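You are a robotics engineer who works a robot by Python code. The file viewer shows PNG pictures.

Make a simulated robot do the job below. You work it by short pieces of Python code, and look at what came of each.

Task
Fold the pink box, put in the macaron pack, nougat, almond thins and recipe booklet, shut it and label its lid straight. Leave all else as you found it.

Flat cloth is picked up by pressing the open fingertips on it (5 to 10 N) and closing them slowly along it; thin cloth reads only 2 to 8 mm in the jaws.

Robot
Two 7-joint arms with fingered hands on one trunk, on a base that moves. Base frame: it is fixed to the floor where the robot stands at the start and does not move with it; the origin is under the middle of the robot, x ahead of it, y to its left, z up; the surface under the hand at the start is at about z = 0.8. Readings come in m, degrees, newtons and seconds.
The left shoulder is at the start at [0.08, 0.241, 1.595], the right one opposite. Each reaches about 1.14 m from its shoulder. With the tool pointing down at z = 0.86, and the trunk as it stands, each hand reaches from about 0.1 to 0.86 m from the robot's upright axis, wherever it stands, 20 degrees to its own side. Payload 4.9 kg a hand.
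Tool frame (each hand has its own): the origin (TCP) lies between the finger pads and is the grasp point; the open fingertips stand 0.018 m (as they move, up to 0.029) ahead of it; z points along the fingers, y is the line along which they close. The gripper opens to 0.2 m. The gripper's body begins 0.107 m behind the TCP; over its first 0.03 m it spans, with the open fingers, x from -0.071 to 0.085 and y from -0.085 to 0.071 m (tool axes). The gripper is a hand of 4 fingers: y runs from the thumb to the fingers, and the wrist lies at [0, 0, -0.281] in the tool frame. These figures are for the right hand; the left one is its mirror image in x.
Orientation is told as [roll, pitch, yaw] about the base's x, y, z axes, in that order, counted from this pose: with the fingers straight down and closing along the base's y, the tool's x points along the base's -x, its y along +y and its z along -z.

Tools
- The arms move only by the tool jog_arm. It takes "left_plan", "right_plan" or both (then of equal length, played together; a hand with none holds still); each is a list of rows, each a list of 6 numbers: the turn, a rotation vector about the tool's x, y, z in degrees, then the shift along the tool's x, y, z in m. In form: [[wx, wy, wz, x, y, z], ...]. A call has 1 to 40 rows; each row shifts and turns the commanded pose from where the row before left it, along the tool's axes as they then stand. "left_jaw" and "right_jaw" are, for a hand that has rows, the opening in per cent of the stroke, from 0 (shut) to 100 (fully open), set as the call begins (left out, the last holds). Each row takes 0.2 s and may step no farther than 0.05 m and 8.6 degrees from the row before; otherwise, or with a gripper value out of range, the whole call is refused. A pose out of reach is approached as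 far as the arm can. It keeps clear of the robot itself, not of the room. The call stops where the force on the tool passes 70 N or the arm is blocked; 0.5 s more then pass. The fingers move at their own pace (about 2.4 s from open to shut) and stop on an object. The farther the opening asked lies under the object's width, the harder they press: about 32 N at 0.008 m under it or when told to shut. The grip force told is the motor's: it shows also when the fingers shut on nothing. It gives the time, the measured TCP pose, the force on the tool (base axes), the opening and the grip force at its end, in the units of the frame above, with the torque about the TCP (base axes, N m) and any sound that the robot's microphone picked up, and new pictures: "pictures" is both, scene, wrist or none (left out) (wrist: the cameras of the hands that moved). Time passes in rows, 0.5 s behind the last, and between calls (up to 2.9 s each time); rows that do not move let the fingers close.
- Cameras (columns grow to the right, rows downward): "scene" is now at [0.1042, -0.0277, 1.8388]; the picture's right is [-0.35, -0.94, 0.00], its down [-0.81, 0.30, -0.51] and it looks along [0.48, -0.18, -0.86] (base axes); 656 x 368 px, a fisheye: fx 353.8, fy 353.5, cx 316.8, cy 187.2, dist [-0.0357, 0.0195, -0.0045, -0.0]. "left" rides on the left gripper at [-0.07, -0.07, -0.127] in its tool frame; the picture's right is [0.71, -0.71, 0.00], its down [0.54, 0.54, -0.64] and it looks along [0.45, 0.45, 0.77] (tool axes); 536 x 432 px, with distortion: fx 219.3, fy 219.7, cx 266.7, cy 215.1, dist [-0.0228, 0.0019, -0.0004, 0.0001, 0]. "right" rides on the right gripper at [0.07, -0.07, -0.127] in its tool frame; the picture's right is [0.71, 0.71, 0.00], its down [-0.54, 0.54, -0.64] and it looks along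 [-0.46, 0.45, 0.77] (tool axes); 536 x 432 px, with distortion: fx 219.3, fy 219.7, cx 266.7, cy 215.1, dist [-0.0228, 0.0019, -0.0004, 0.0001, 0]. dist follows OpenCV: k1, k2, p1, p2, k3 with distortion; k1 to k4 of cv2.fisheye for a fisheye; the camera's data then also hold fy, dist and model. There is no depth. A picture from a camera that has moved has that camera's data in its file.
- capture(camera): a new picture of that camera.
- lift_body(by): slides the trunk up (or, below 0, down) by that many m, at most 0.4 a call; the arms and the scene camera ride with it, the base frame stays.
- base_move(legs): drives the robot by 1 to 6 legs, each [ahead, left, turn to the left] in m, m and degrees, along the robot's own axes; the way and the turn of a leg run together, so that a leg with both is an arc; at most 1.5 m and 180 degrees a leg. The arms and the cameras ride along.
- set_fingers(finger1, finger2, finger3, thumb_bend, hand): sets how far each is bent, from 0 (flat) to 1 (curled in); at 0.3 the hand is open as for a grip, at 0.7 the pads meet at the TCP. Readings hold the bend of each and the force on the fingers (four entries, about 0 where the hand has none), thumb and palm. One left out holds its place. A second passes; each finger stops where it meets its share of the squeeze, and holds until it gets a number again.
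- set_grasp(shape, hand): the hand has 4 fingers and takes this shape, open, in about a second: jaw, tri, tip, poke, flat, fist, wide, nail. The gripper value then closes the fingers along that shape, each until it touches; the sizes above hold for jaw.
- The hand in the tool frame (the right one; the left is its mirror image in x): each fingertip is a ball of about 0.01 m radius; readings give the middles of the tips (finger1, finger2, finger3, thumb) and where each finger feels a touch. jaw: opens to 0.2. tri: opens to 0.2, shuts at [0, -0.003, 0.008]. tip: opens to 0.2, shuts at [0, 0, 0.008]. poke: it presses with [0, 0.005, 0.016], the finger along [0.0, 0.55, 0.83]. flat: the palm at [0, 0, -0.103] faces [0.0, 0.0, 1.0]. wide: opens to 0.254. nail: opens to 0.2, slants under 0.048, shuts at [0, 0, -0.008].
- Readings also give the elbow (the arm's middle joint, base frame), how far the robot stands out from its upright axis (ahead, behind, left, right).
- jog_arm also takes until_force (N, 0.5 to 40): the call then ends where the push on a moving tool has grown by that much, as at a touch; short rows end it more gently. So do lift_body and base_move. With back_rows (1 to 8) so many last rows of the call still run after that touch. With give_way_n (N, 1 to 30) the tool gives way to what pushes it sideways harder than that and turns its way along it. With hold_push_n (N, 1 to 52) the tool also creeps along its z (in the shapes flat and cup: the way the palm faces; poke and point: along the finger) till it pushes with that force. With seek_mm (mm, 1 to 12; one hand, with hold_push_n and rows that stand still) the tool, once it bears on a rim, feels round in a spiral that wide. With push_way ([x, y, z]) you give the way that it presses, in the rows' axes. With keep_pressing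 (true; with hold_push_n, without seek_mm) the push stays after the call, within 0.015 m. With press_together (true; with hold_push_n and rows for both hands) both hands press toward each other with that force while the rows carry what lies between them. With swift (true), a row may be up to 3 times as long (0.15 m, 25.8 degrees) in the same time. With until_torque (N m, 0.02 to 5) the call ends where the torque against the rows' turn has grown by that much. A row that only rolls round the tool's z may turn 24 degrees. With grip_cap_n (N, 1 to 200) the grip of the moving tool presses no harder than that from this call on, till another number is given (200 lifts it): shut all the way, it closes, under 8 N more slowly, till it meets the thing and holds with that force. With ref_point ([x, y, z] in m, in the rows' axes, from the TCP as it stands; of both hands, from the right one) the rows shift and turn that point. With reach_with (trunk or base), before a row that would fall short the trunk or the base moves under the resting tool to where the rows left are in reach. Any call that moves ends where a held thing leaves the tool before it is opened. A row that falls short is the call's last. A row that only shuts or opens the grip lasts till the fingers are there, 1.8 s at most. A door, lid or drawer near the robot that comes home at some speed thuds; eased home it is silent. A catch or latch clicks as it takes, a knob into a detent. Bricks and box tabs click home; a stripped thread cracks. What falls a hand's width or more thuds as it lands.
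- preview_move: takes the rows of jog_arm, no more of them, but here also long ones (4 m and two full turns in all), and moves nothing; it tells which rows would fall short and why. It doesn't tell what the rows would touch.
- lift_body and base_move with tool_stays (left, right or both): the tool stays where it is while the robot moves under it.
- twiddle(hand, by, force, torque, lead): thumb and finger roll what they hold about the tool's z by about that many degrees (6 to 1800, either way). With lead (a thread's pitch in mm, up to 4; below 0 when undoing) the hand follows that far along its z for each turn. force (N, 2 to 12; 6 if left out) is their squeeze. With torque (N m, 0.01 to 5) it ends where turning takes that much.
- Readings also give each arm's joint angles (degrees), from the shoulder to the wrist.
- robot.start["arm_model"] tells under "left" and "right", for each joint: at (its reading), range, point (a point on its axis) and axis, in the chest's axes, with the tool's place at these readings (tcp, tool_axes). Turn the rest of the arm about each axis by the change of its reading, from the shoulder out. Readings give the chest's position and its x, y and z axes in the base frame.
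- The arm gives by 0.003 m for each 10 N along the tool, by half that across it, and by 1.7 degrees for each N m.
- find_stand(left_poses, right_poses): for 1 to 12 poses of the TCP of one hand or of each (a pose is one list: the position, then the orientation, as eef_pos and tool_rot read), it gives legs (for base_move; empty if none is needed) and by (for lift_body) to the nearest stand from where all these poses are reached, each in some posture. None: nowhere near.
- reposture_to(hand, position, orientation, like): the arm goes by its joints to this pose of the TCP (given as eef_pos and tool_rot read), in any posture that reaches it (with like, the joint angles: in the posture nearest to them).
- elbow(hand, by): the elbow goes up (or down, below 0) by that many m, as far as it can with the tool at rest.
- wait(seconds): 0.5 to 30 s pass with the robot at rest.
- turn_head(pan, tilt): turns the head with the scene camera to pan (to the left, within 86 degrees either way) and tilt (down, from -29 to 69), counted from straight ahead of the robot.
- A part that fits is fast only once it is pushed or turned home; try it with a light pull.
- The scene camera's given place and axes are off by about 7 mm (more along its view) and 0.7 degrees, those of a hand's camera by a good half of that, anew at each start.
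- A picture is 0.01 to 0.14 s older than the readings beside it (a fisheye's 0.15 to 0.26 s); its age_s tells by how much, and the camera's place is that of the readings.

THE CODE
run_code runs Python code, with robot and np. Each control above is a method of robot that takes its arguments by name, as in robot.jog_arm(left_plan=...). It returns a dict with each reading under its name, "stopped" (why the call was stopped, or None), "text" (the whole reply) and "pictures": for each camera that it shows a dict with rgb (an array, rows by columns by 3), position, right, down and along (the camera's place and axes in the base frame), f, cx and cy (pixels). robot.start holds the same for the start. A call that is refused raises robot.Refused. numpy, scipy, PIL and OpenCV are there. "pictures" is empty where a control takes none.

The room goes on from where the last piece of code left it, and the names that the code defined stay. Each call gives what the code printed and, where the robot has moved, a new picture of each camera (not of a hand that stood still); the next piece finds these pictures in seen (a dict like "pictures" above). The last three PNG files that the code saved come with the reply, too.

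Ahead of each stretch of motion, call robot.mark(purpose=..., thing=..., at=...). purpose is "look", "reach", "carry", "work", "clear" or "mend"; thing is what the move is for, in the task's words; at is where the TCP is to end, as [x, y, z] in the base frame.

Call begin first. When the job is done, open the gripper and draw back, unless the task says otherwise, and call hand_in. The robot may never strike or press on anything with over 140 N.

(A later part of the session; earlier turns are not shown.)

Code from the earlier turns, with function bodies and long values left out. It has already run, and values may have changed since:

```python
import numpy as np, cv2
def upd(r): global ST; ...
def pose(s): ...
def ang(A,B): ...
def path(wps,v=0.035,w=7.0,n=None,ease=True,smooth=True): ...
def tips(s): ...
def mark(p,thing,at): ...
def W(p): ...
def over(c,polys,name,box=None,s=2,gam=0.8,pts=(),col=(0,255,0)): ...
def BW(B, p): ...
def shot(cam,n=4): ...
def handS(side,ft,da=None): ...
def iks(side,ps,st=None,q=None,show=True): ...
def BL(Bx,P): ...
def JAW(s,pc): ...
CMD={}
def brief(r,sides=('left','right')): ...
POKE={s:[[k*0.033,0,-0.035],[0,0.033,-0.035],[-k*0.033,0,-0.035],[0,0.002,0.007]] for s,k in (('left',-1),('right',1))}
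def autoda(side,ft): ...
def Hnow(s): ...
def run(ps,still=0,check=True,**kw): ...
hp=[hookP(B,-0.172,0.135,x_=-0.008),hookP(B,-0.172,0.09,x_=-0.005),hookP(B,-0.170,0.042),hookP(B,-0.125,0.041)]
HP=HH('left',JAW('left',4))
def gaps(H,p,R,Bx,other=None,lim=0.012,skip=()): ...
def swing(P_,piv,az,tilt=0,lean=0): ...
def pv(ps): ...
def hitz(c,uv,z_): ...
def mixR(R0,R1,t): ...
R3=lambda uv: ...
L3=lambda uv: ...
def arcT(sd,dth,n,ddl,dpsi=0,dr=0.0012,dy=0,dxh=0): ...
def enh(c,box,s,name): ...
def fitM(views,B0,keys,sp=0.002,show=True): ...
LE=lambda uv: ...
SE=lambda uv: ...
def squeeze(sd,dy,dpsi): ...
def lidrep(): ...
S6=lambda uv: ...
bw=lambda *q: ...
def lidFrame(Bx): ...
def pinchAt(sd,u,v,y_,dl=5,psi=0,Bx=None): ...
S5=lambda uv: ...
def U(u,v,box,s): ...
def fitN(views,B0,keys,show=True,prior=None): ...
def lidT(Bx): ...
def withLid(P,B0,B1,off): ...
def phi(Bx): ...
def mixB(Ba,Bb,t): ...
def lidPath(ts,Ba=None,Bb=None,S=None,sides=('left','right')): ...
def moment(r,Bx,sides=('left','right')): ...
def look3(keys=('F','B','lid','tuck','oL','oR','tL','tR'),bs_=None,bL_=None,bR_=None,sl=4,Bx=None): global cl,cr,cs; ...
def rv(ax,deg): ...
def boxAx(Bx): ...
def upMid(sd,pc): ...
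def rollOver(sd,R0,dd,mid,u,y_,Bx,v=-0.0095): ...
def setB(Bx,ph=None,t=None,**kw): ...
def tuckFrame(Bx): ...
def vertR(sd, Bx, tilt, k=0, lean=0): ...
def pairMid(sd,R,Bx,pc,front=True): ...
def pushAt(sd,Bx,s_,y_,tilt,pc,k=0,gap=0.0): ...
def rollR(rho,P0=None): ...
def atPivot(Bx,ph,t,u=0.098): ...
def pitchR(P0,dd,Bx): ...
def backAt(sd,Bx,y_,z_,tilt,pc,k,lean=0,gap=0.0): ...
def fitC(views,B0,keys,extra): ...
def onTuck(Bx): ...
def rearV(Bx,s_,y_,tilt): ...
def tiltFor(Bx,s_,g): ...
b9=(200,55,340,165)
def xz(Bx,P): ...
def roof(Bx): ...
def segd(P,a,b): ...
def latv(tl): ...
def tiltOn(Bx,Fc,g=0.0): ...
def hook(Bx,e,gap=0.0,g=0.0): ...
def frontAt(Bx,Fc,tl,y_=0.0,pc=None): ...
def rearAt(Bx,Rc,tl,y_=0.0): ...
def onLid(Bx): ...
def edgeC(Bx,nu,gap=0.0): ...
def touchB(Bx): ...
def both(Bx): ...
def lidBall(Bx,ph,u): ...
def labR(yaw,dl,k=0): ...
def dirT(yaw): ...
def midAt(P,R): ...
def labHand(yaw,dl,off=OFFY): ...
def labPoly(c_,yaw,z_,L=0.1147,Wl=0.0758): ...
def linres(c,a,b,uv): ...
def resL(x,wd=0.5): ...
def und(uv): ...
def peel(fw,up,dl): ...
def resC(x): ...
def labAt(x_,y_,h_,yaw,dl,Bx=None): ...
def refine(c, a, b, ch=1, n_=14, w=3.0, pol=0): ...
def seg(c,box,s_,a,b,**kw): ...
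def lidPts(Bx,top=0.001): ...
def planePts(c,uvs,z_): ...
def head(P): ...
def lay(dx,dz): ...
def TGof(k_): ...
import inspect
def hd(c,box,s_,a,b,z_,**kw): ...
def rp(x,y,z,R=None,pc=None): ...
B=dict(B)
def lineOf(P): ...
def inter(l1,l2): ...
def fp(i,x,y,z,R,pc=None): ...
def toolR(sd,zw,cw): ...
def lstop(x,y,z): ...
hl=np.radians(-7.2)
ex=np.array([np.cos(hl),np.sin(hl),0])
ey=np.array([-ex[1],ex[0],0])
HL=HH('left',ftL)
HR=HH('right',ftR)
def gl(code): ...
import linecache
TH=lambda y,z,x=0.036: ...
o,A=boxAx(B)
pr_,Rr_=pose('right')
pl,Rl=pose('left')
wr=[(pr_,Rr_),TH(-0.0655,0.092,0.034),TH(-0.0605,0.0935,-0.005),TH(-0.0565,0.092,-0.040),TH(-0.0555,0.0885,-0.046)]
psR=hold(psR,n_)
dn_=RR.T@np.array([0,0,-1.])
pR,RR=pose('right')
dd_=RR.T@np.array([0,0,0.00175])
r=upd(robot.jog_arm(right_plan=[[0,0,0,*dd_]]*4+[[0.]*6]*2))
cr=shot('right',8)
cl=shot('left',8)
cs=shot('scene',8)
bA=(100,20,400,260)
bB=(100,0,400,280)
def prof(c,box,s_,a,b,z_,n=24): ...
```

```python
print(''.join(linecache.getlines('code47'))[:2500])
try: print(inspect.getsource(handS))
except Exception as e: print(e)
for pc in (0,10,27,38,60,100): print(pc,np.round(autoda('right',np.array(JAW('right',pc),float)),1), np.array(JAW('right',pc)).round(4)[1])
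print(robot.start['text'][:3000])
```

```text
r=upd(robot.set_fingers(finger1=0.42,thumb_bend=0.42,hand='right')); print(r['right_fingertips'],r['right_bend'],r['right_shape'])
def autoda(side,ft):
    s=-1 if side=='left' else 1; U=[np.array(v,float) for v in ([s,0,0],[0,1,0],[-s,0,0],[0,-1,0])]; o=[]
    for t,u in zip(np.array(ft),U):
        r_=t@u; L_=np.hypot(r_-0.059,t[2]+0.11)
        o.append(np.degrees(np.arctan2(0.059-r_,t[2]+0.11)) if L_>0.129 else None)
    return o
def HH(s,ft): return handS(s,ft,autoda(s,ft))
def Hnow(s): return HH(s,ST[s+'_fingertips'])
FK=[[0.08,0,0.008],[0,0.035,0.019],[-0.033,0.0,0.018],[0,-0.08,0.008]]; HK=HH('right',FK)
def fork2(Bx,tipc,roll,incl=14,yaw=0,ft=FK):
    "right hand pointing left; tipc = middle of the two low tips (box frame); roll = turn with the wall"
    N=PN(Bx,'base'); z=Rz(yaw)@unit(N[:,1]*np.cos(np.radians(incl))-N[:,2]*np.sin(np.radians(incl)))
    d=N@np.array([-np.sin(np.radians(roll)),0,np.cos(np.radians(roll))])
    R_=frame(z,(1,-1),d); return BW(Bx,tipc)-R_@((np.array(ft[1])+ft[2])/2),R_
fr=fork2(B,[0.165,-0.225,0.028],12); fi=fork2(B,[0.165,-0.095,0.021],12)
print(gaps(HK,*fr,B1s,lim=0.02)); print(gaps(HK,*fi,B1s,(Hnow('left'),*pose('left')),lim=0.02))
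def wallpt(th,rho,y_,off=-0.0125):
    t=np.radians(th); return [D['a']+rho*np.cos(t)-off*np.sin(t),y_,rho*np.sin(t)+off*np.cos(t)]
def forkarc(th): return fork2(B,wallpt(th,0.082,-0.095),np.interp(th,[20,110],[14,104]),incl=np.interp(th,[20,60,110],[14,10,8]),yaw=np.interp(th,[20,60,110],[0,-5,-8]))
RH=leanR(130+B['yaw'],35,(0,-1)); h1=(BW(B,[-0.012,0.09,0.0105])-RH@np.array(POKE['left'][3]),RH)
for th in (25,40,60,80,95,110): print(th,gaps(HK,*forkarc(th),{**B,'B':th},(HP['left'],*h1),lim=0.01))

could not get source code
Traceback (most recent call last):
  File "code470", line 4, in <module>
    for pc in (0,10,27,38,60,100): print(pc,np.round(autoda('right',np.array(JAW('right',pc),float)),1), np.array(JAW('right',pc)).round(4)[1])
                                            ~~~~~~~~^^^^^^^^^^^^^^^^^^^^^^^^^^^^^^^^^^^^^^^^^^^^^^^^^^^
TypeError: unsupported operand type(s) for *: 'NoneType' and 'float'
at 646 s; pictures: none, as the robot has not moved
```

```python
import re
srcs={k:''.join(v[2]) for k,v in linecache.cache.items() if k.startswith('code') and len(v)>2}
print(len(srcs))
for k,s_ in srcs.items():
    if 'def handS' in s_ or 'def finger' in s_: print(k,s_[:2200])
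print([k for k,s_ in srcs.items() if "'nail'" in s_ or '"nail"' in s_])
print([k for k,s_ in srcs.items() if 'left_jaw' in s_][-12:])
_=over(cs,[],'a.png',(170,85,240,145),16)
```

```text
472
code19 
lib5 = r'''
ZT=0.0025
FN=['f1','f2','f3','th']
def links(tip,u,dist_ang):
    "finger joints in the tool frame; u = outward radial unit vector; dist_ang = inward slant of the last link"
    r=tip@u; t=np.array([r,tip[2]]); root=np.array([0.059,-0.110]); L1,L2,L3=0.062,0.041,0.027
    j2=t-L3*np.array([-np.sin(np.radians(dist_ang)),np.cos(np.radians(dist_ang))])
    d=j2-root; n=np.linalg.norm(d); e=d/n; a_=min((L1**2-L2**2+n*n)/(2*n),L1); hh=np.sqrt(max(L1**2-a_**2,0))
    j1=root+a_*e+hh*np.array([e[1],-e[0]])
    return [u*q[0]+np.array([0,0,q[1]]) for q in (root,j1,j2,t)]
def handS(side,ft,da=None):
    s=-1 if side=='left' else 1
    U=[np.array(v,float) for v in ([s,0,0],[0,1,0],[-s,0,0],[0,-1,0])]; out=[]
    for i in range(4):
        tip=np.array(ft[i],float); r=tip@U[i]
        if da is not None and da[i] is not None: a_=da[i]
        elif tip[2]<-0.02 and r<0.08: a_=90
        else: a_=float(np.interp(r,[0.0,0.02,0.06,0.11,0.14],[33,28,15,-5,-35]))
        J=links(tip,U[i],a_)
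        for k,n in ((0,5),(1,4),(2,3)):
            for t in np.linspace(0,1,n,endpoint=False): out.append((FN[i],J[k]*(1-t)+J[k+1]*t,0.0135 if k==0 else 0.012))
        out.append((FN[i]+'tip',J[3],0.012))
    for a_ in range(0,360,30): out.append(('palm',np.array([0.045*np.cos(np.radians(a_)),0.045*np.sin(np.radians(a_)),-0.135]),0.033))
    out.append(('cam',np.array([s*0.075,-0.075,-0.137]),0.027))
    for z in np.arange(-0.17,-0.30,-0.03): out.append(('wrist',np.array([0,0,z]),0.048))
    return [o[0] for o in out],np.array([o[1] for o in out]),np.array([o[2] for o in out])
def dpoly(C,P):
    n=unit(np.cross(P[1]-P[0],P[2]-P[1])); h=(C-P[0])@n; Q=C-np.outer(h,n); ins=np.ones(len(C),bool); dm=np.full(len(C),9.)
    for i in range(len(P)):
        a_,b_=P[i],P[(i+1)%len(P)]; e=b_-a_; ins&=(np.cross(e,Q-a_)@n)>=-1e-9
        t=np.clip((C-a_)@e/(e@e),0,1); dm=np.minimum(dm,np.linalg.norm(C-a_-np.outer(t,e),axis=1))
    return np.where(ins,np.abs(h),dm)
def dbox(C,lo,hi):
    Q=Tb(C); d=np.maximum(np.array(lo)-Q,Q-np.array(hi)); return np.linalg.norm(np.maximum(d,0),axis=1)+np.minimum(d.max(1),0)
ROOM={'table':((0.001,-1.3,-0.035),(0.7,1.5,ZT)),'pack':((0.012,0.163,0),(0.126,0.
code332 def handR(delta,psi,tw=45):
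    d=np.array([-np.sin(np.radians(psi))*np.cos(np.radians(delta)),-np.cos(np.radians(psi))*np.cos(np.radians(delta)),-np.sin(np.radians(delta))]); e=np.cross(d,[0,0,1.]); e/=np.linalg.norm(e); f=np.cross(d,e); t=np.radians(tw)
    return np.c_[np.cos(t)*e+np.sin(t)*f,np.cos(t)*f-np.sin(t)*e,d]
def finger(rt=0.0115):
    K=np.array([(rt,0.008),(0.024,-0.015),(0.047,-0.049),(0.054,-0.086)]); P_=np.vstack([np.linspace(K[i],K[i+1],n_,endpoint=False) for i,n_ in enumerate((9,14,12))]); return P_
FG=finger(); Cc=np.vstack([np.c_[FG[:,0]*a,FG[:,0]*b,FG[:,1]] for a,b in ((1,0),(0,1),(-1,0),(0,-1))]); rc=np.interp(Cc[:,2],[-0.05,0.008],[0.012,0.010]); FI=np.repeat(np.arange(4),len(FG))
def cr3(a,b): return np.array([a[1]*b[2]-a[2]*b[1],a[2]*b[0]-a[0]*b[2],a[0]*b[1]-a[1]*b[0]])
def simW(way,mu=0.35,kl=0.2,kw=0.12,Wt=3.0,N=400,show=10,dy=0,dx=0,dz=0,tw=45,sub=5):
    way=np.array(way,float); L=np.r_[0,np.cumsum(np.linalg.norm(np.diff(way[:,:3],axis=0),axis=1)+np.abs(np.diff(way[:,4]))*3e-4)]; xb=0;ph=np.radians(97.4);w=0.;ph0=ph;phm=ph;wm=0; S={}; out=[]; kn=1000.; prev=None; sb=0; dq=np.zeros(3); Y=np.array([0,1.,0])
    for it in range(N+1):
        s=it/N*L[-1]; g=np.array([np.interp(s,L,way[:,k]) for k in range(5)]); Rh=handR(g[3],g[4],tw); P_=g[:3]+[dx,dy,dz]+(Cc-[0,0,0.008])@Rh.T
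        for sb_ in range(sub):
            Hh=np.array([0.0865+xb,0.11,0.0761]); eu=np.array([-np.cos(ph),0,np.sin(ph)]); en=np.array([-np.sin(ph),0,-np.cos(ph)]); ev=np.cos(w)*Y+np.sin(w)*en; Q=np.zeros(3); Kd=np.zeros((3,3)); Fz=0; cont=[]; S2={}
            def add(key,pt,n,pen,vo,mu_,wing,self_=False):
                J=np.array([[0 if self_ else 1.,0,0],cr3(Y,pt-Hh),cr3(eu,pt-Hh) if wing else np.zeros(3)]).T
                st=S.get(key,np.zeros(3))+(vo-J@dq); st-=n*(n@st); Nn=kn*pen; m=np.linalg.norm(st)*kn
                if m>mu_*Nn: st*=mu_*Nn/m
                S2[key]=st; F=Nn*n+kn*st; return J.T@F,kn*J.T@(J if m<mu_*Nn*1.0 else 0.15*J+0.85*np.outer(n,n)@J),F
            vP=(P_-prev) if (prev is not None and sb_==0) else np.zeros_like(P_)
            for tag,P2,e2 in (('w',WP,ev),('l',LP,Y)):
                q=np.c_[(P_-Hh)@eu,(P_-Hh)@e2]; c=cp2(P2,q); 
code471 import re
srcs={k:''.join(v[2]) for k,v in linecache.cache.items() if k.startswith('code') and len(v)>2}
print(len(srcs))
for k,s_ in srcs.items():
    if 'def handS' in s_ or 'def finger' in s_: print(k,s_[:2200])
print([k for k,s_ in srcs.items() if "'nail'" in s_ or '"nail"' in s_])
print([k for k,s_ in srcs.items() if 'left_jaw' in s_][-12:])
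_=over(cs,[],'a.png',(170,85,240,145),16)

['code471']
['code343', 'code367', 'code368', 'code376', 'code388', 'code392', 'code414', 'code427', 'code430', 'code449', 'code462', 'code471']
at 646 s; pictures: a.png
```

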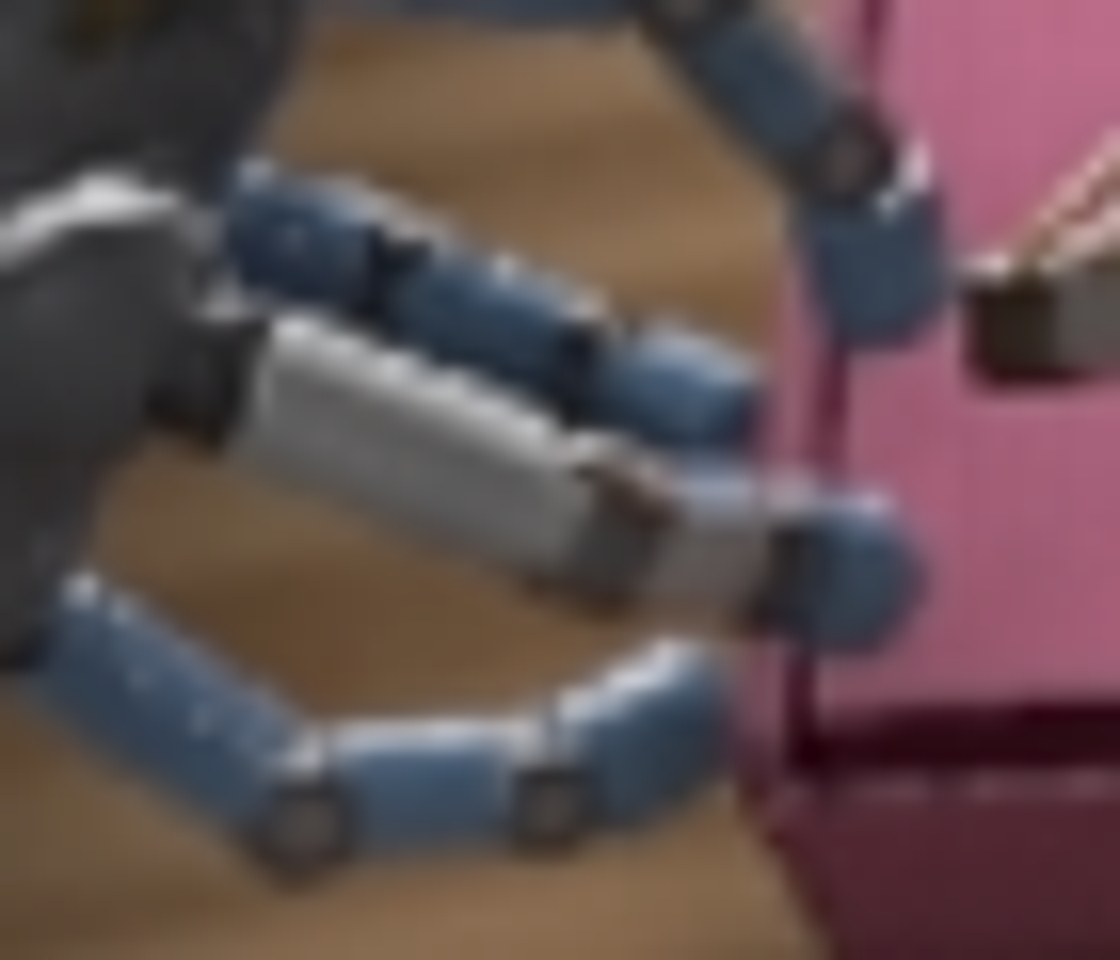

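```python
print(np.round(POKE['right'],4))
PK=np.array(POKE['right'],float); HPr=HP['right']
hl=np.radians(-7.2); ex=np.array([np.cos(hl),np.sin(hl),0]); ey=np.array([-ex[1],ex[0],0]); ez=np.array([0,0,1.])
def nailR(phi,yaw=45):
    y_=np.radians(yaw); rad=ey*np.cos(y_)-ex*np.sin(y_)      # the way the thumb points (level)
    f_=np.radians(phi); zw_=-ez*np.cos(f_)+rad*np.sin(f_); yw_=rad*np.cos(f_)+ez*np.sin(f_)
    return A@np.c_[np.cross(yw_,zw_),yw_,zw_]
RN=nailR(12)
def nl(x,y,z,R=None):
    R=RN if R is None else R
    return (BW(B,[x,y,z]).ravel()-R@PK[3],R)
CMD.clear(); pr_,Rr_=pose('right'); print(ang(Rr_,RN))
e1=nl(-0.040,-0.064,0.112)
wr=[(pr_,Rr_),(pr_+np.array([0,0,0.012]),mixR(Rr_,RN,0.12)),e1]
psR=path(wr,0.03,8.2); print(len(psR),pv({'right':psR}))
pl,Rl=pose('left'); HL=Hnow('left')
print([gaps(HR,*b_,B,(HL,pl,Rl),0.015) for b_ in psR])
print(gaps(HPr,*e1,B,(HL,pl,Rl),0.03),gaps(HPr,*nl(-0.04,-0.05,0.086),B,(HL,pl,Rl),0.03))
hp=BW(B,[0.021,-0.02,0.078]).ravel()
def swing(P,deg):
    Q=rv(A@ey,deg); return (hp+Q@(P[0]-hp),Q@P[1])
sw=[swing(nl(-0.04,-0.054,0.086),a_) for a_ in (5,10,15,20,25)]
print([BL(B,(p_+R_@PK[3])[None]).round(4).tolist() for p_,R_ in sw])
_=iks('right',psR); _=iks('right',psR+[nl(-0.04,-0.06,0.09)]+sw)
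print(pv({'right':psR+[nl(-0.04,-0.06,0.09)]+sw}))
```

```text
[[ 0.033  0.    -0.035]
 [ 0.     0.033 -0.035]
 [-0.033  0.    -0.035]
 [ 0.     0.002  0.007]]
Traceback (most recent call last):
  File "code474", line 2, in <module>
    PK=np.array(POKE['right'],float); HPr=HP['right']
                                          ~~^^^^^^^^^
TypeError: tuple indices must be integers or slices, not str
at 646 s; pictures: none, as the robot has not moved
```

```python
PK=np.array(POKE['right'],float); HPr=handS('right',PK)
hl=np.radians(-7.2); ex=np.array([np.cos(hl),np.sin(hl),0]); ey=np.array([-ex[1],ex[0],0]); ez=np.array([0,0,1.])
def nailR(phi,yaw=45):
    y_=np.radians(yaw); rad=ey*np.cos(y_)-ex*np.sin(y_)      # the way the thumb points (level)
    f_=np.radians(phi); zw_=-ez*np.cos(f_)+rad*np.sin(f_); yw_=rad*np.cos(f_)+ez*np.sin(f_)
    return A@np.c_[np.cross(yw_,zw_),yw_,zw_]
RN=nailR(12)
def nl(x,y,z,R=None):
    R=RN if R is None else R
    return (BW(B,[x,y,z]).ravel()-R@PK[3],R)
CMD.clear(); pr_,Rr_=pose('right'); print(ang(Rr_,RN))
e1=nl(-0.040,-0.064,0.112)
wr=[(pr_,Rr_),(pr_+np.array([0,0,0.012]),mixR(Rr_,RN,0.12)),e1]
psR=path(wr,0.03,8.2); print(len(psR),pv({'right':psR}))
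pl,Rl=pose('left'); HL=Hnow('left')
print([gaps(HR,*b_,B,(HL,pl,Rl),0.015) for b_ in psR])
print(gaps(HPr,*e1,B,(HL,pl,Rl),0.03),gaps(HPr,*nl(-0.04,-0.05,0.086),B,(HL,pl,Rl),0.03))
hp=BW(B,[0.021,-0.02,0.078]).ravel()
def swing(P,deg):
    Q=rv(A@ey,deg); return (hp+Q@(P[0]-hp),Q@P[1])
sw=[swing(nl(-0.04,-0.054,0.086),a_) for a_ in (5,10,15,20,25)]
print([BL(B,(p_+R_@PK[3])[None]).round(4).tolist() for p_,R_ in sw])
_=iks('right',psR); _=iks('right',psR+[nl(-0.04,-0.06,0.09)]+sw)
print(pv({'right':psR+[nl(-0.04,-0.06,0.09)]+sw}))
```

```text
135.20149679683252
18 every row is in reach
[{'lid:f1': 14, 'lid:f3': 14, 'lid:th': 7}, {'lid:th': 13}, {}, {}, {}, {}, {}, {}, {}, {}, {'lid:th': 15}, {'lid:th': 15}, {'lid:th': 15}, {'lid:th': 15}, {'lid:th': 15}, {'lid:th': 15}, {'lid:th': 14}, {'lid:th': 14}]
{'lid:th': 24} {'lid:th': -2, 'tuck:th': 22}
[[[-0.0391, -0.0541, 0.0909]], [[-0.0378, -0.0543, 0.0956]], [[-0.036, -0.0545, 0.1003]], [[-0.0339, -0.0548, 0.1048]], [[-0.0314, -0.0551, 0.109]]]
right ik [  29.   95. -121.  104.   98.  -50.  -50.] err 0.0002
right ik [  26.   83. -114.   79.  124.  -71.  -76.] err 0.0002
every row is in reach
at 646 s; pictures: scene
```

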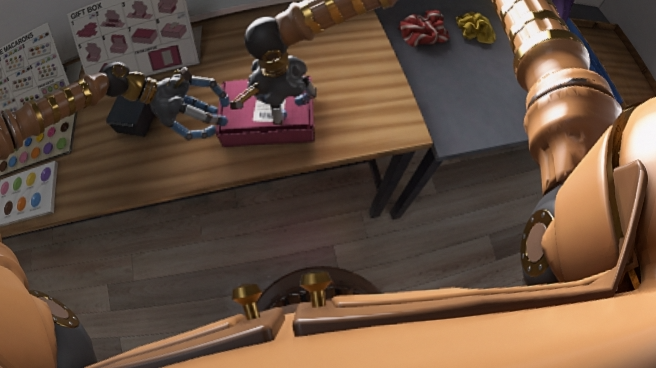

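```python
mark('mend','label',nl(-0.040,-0.064,0.087)[0])
r=run({'right':psR})
r=upd(robot.set_grasp(shape='poke',hand='right')); print(r['right_fingertips'],r['right_bend'])
PK=np.array(r['right_fingertips'],float)
ps=[nl(-0.040,-0.064,z) for z in (0.107,0.102,0.097,0.093,0.090,0.088,0.0865,0.085,0.0835,0.082,0.0805)]
r=run({'right':ps},until_force=1.5)
print(BL(B,tips('right')).round(4)[3], r['right_fingertips'][3], r.get('right_touch'))
cr=shot('right'); cl=shot('left')
_=over(cr,[],'b.png',(130,60,410,280),4)
_=over(cl,[],'c.png',(100,0,400,200),4)
```

```text
err right [ 0.7 -0.6 -0.9] 0.1
t 650.3 stopped: None
  right [ 0.1182 -0.176   0.1215] F(table) [-0.2  0.2  0.7] w 0.0548 ff [0.1, 0.0, 0.0, 0.0, 0.1, 0.0] q [29, 95, -121, 105, 97, -51, -49]
    left_touch : [None, [-0.0062, 0.0343, 0.0199], None, None]
[[0.0331, -0.0002, -0.037], [0.0007, 0.0327, -0.0378], [-0.0328, 0.0, -0.038], [0.0006, 0.0007, 0.0063]] [0.75, 0.76, 0.76, 0.82]
t 654.0 stopped: stopped in row 8 (right hand): the force on the tool changed by as much as was asked; the commanded pose now lies on the row's line, as far along as the tool got
  right [ 0.1147 -0.1735  0.0985] F(table) [-0.4  0.3  0.5] w 0.0 ff [0.0, 0.0, 0.0, 0.1, 0.4, 0.0] q [28, 93, -122, 104, 96, -49, -48]
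    left_touch : [None, [-0.0062, 0.0349, 0.0197], None, None]
    right_touch : [None, None, None, [-0.0052, -0.0014, 0.0197]]
[-0.0423 -0.0632  0.0865] [-0.0002, 0.0008, 0.0084] [None, None, None, [-0.0052, -0.0014, 0.0197]]
at 654 s; pictures: scene, right, b.png, c.png
```

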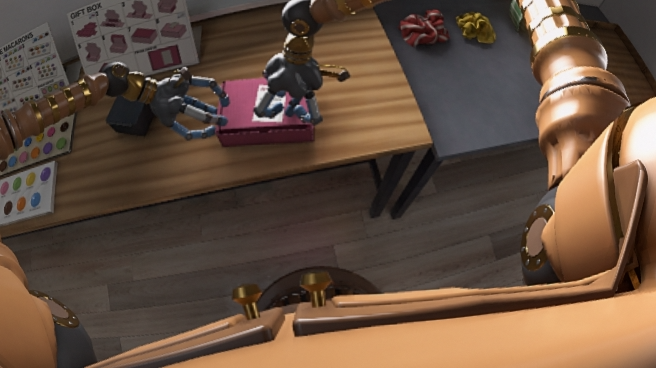

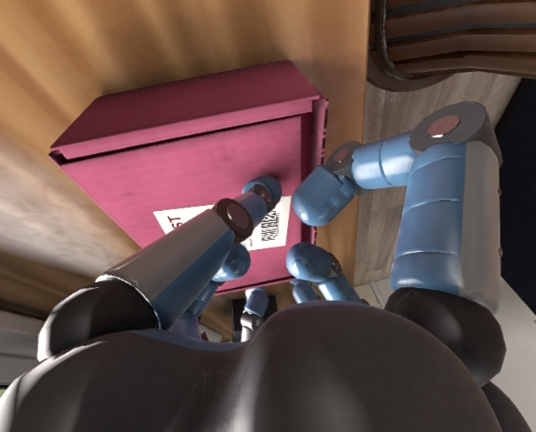

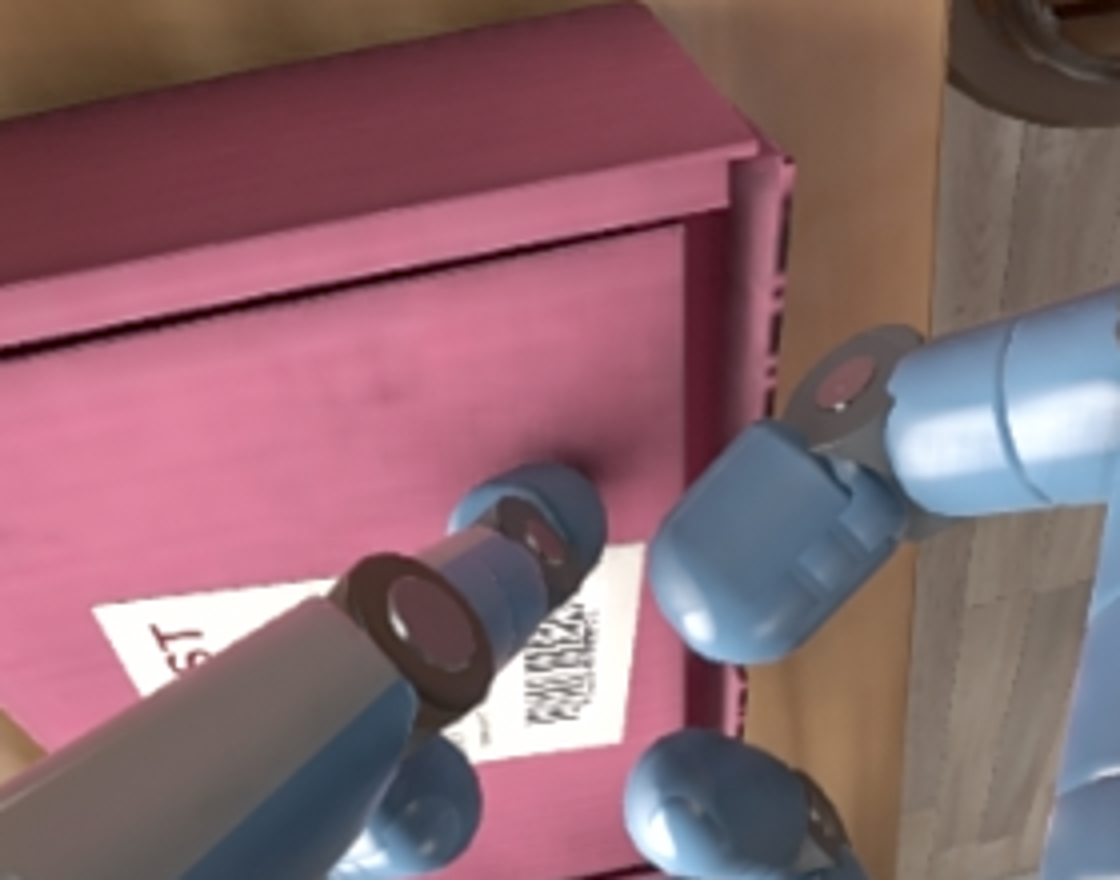

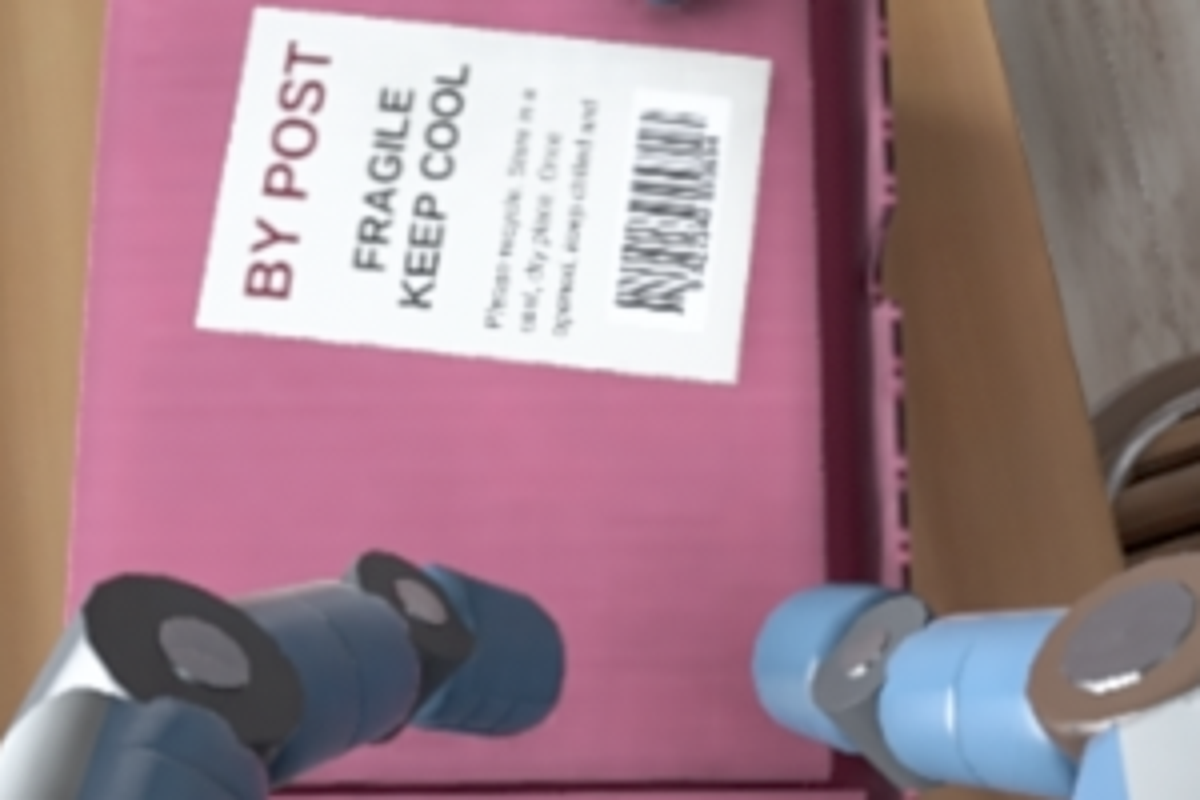

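```python
bC=(130,60,410,280)
for z_ in (0.077,0.080):
    Pw=np.r_[planePts(cr,seg(cr,bC,4,(110,604),(320,580),ch=1),z_),planePts(cr,seg(cr,bC,4,(612,546),(638,543),ch=1,n_=4),z_)]
    Q=BL(B,np.array([W(p) for p in Pw])); c_=np.polyfit(Q[:,0],Q[:,1],1); print(z_,head(Pw),np.polyval(c_,[-0.04,-0.01]).round(4),Q[-1].round(4))
    print('  NR',BL(B,W(hitz(cr,U(645,542,bC,4),z_))[None]).round(4),'FR',BL(B,W(hitz(cr,U(92,606,bC,4),z_))[None]).round(4),'lid corner',BL(B,W(hitz(cr,U(683,225,bC,4),z_))[None]).round(4))
PK[3]=[0,0.001,0.0073]
for ph in (28,35):
    RN2=nailR(ph); P0=nl(-0.042,-0.054,0.086,RN2)
    sw=[(swing(P0,a_)[0]+swing(P0,a_)[1]@PK[3]-rv(A@ey,a_*0.5)@RN2@PK[3],rv(A@ey,a_*0.5)@RN2) for a_ in (5,10,15,20,25,30,35)]
    pp=path([pose('right'),P0],0.02,6)+sw
    print(ph,pv({'right':pp}),gaps(HPr,*P0,B,None,0.02)); _=iks('right',pp)
print([j['range'] for j in robot.start['arm_model']['right']['joints']] if 'joints' in robot.start['arm_model']['right'] else robot.start['arm_model']['right'].keys())
```

```text
0.077 (np.float64(-15.55), 0.13) [-0.051  -0.0543] [-0.058  -0.0493  0.073 ]
  NR [[-0.0596 -0.049   0.073 ]] FR [[ 0.0573 -0.0616  0.073 ]] lid corner [[-0.0681 -0.1183  0.073 ]]
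0.08 (np.float64(-15.55), 0.13) [-0.054  -0.0573] [-0.0575 -0.0523  0.076 ]
  NR [[-0.059  -0.0521  0.076 ]] FR [[ 0.0552 -0.0644  0.076 ]] lid corner [[-0.0674 -0.1198  0.076 ]]
28 every row is in reach {'lid:th': -2}
right ik [  33.   78. -110.   80.  126.  -70.  -81.] err 0.0
35 every row is in reach {'lid:th': -1}
right ik [  34.   75. -108.   77.  130.  -72.  -86.] err 0.0
dict_keys(['at', 'range', 'point', 'axis', 'slides', 'tcp', 'tool_axes'])
at 654 s; pictures: scene
```

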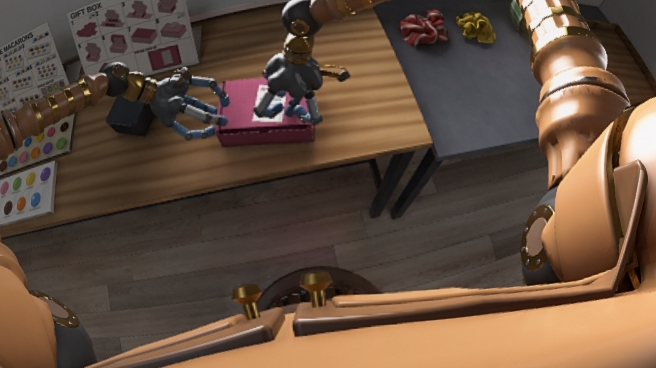

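```python
RN2=nailR(35); CMD.clear()
ps=[nl(-0.042,-0.0635,0.0875,mixR(pose('right')[1],RN2,f_)) for f_ in (0.25,0.55,0.85,1.0)]
mark('mend','label',nl(-0.042,-0.054,0.086,RN2)[0])
r=run({'right':ps})
print(BL(B,tips('right')).round(4)[3])
pR,RR=pose('right'); dd_=RR.T@(A@ey*0.0015); dn_=RR.T@np.array([0,0,-1.])
r=upd(robot.jog_arm(right_plan=[[0.]*6]*4+[[0,0,0,*dd_]]*7+[[0.]*6]*2,hold_push_n=2.5,push_way=list(dn_)))
brief(r,('right','left')); print(r.get('right_mean force'),r.get('left_mean force'))
print(BL(B,tips('right')).round(4)[3], r['right_fingertips'][3])
pR,RR=pose('right')
if r.get('right_touch') and r['right_touch'][3]: print('touch',BL(B,(pR+RR@np.array(r['right_touch'][3]))[None]).round(4))
cr=shot('right'); cl=shot('left')
_=over(cr,[],'b.png',(130,60,410,280),4)
_=over(cl,[],'c.png',(150,0,350,120),6)
```

```text
err right [ 1.  -1.1 -1.1] 0.4
t 655.2 stopped: None
  right [ 0.1173 -0.1771  0.0958] F(table) [-0.2 -0.  -0.2] w 0.0 ff [0.0, 0.0, 0.0, 0.0, 0.0, 0.0] q [39, 80, -114, 94, 114, -54, -78]
    left_touch : [None, [-0.0055, 0.0359, 0.02], None, None]
[-0.041  -0.064   0.0854]
t 658.0 stopped: None
  right [ 0.1205 -0.1664  0.0923] F(table) [-1.6 -5.   3.4] w 0.0 ff [0.0, 0.0, 0.1, 0.0, 6.1, 0.0] q [38, 79, -114, 93, 114, -54, -77]
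  left [0.1519 0.0138 0.0946] F(table) [1.2 3.4 0.9] w 0.0544 ff [0.0, 3.0, 0.0, 0.0, 0.0, 0.0] q [52, 81, -120, 92, 133, -44, 46]
    left_touch : [None, [-0.0062, 0.0349, 0.0201], None, None]
    right_touch : [None, None, None, [-0.0056, -0.0018, 0.0195]]
[-2.58, -4.59, 3.38] [1.87, 3.06, 0.9]
[-0.0396 -0.053   0.0818] [-0.0002, 0.0008, 0.0084]
touch [[-0.0379 -0.0464  0.0712]]
at 658 s; pictures: scene, right, b.png, c.png
```

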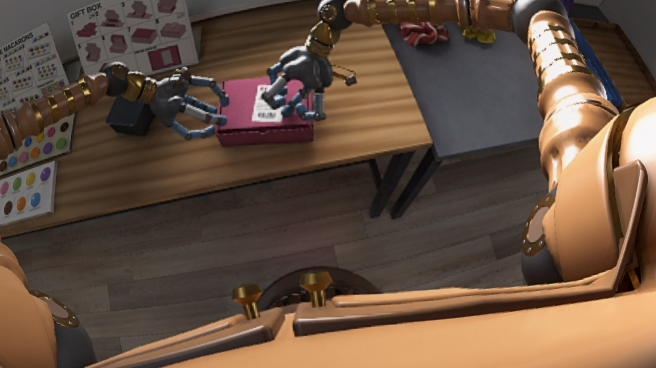

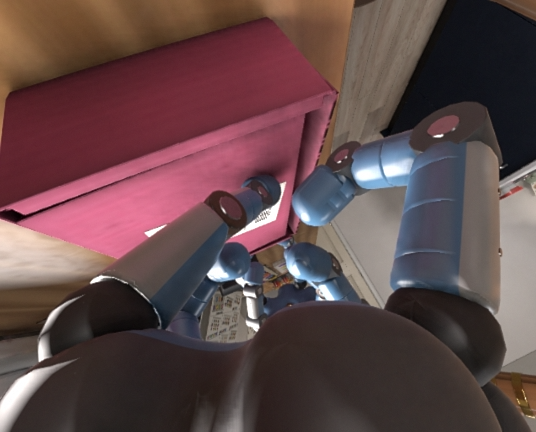

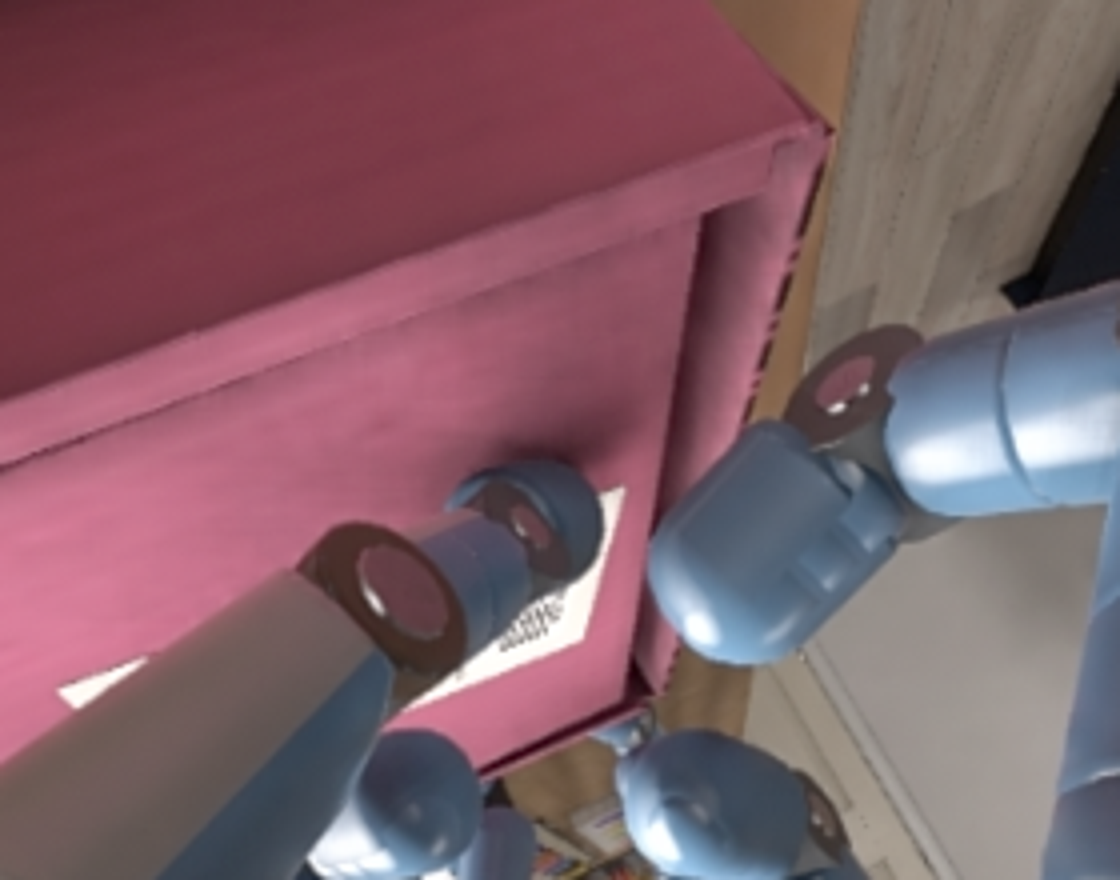

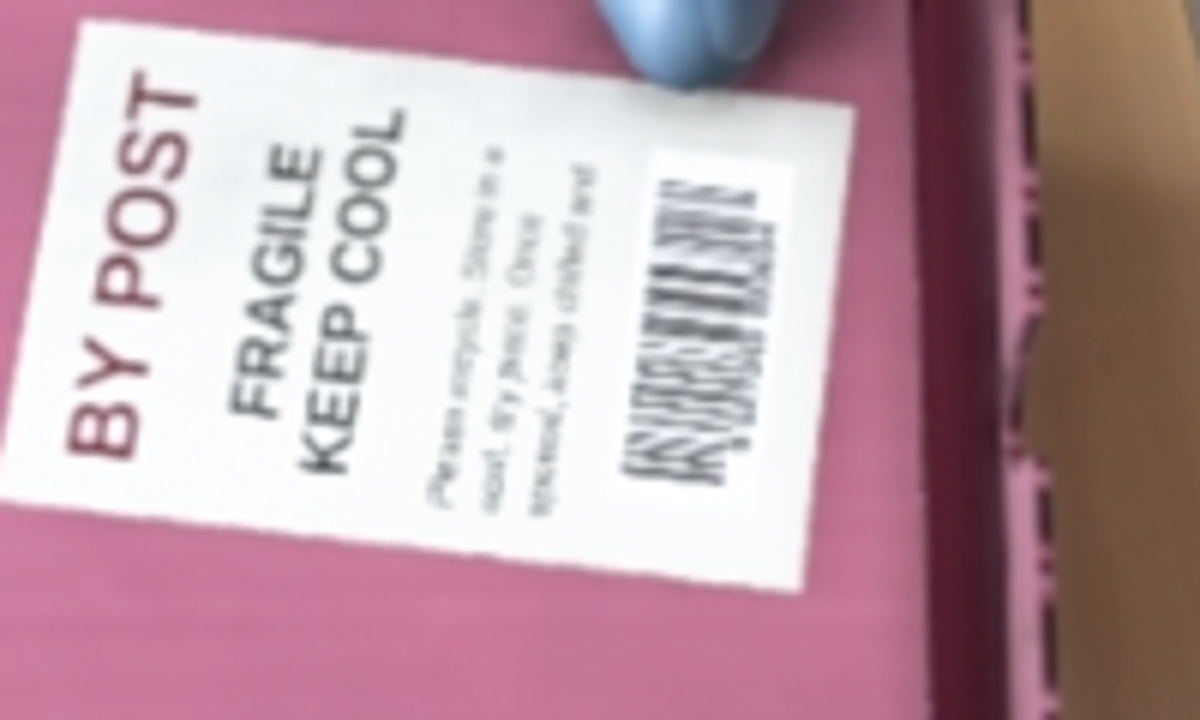

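```python
pR,RR=pose('right'); pw_=RR.T@(A@ey)
rows_=[[0,0,0,*(RR.T@(A@(ez*dz+ex*dx)))] for dz,dx in ((0.0015,0),(0.0015,0),(0.002,0),(0.002,0.0001),(0.003,0.0003),(0.003,0.0005))]
mark('mend','label',pR+np.array([0,0,0.013]))
r=upd(robot.jog_arm(right_plan=rows_,hold_push_n=4.5,push_way=list(pw_)))
brief(r,('right','left'))
print(BL(B,tips('right')).round(4)[3], r['right_fingertips'][3])
cr=shot('right'); cl=shot('left'); cs=shot('scene')
_=over(cs,[],'a.png',b9,9)
_=over(cr,[],'b.png',(130,60,410,280),4)
_=over(cl,[],'c.png',(150,0,350,120),6)
```

```text
t 659.7 stopped: None
  right [ 0.1209 -0.1642  0.1068] F(table) [ 0.2 -0.5 -0.6] w 0.0 ff [0.1, 0.1, 0.0, 0.0, 0.1, 0.0] q [38, 80, -113, 94, 114, -54, -76]
  left [0.1513 0.0132 0.0944] F(table) [ 0.   0.8 -0.2] w 0.0544 ff [0.1, 0.7, 0.4, 0.1, 0.0, 0.0] q [52, 81, -120, 93, 133, -44, 46]
    left_touch : [None, [-0.0061, 0.0347, 0.0184], [0.0356, -0.0058, 0.0201], None]
[-0.0392 -0.0509  0.097 ] [-0.0003, 0.0009, 0.0077]
at 660 s; pictures: scene, right, a.png, b.png, c.png
```

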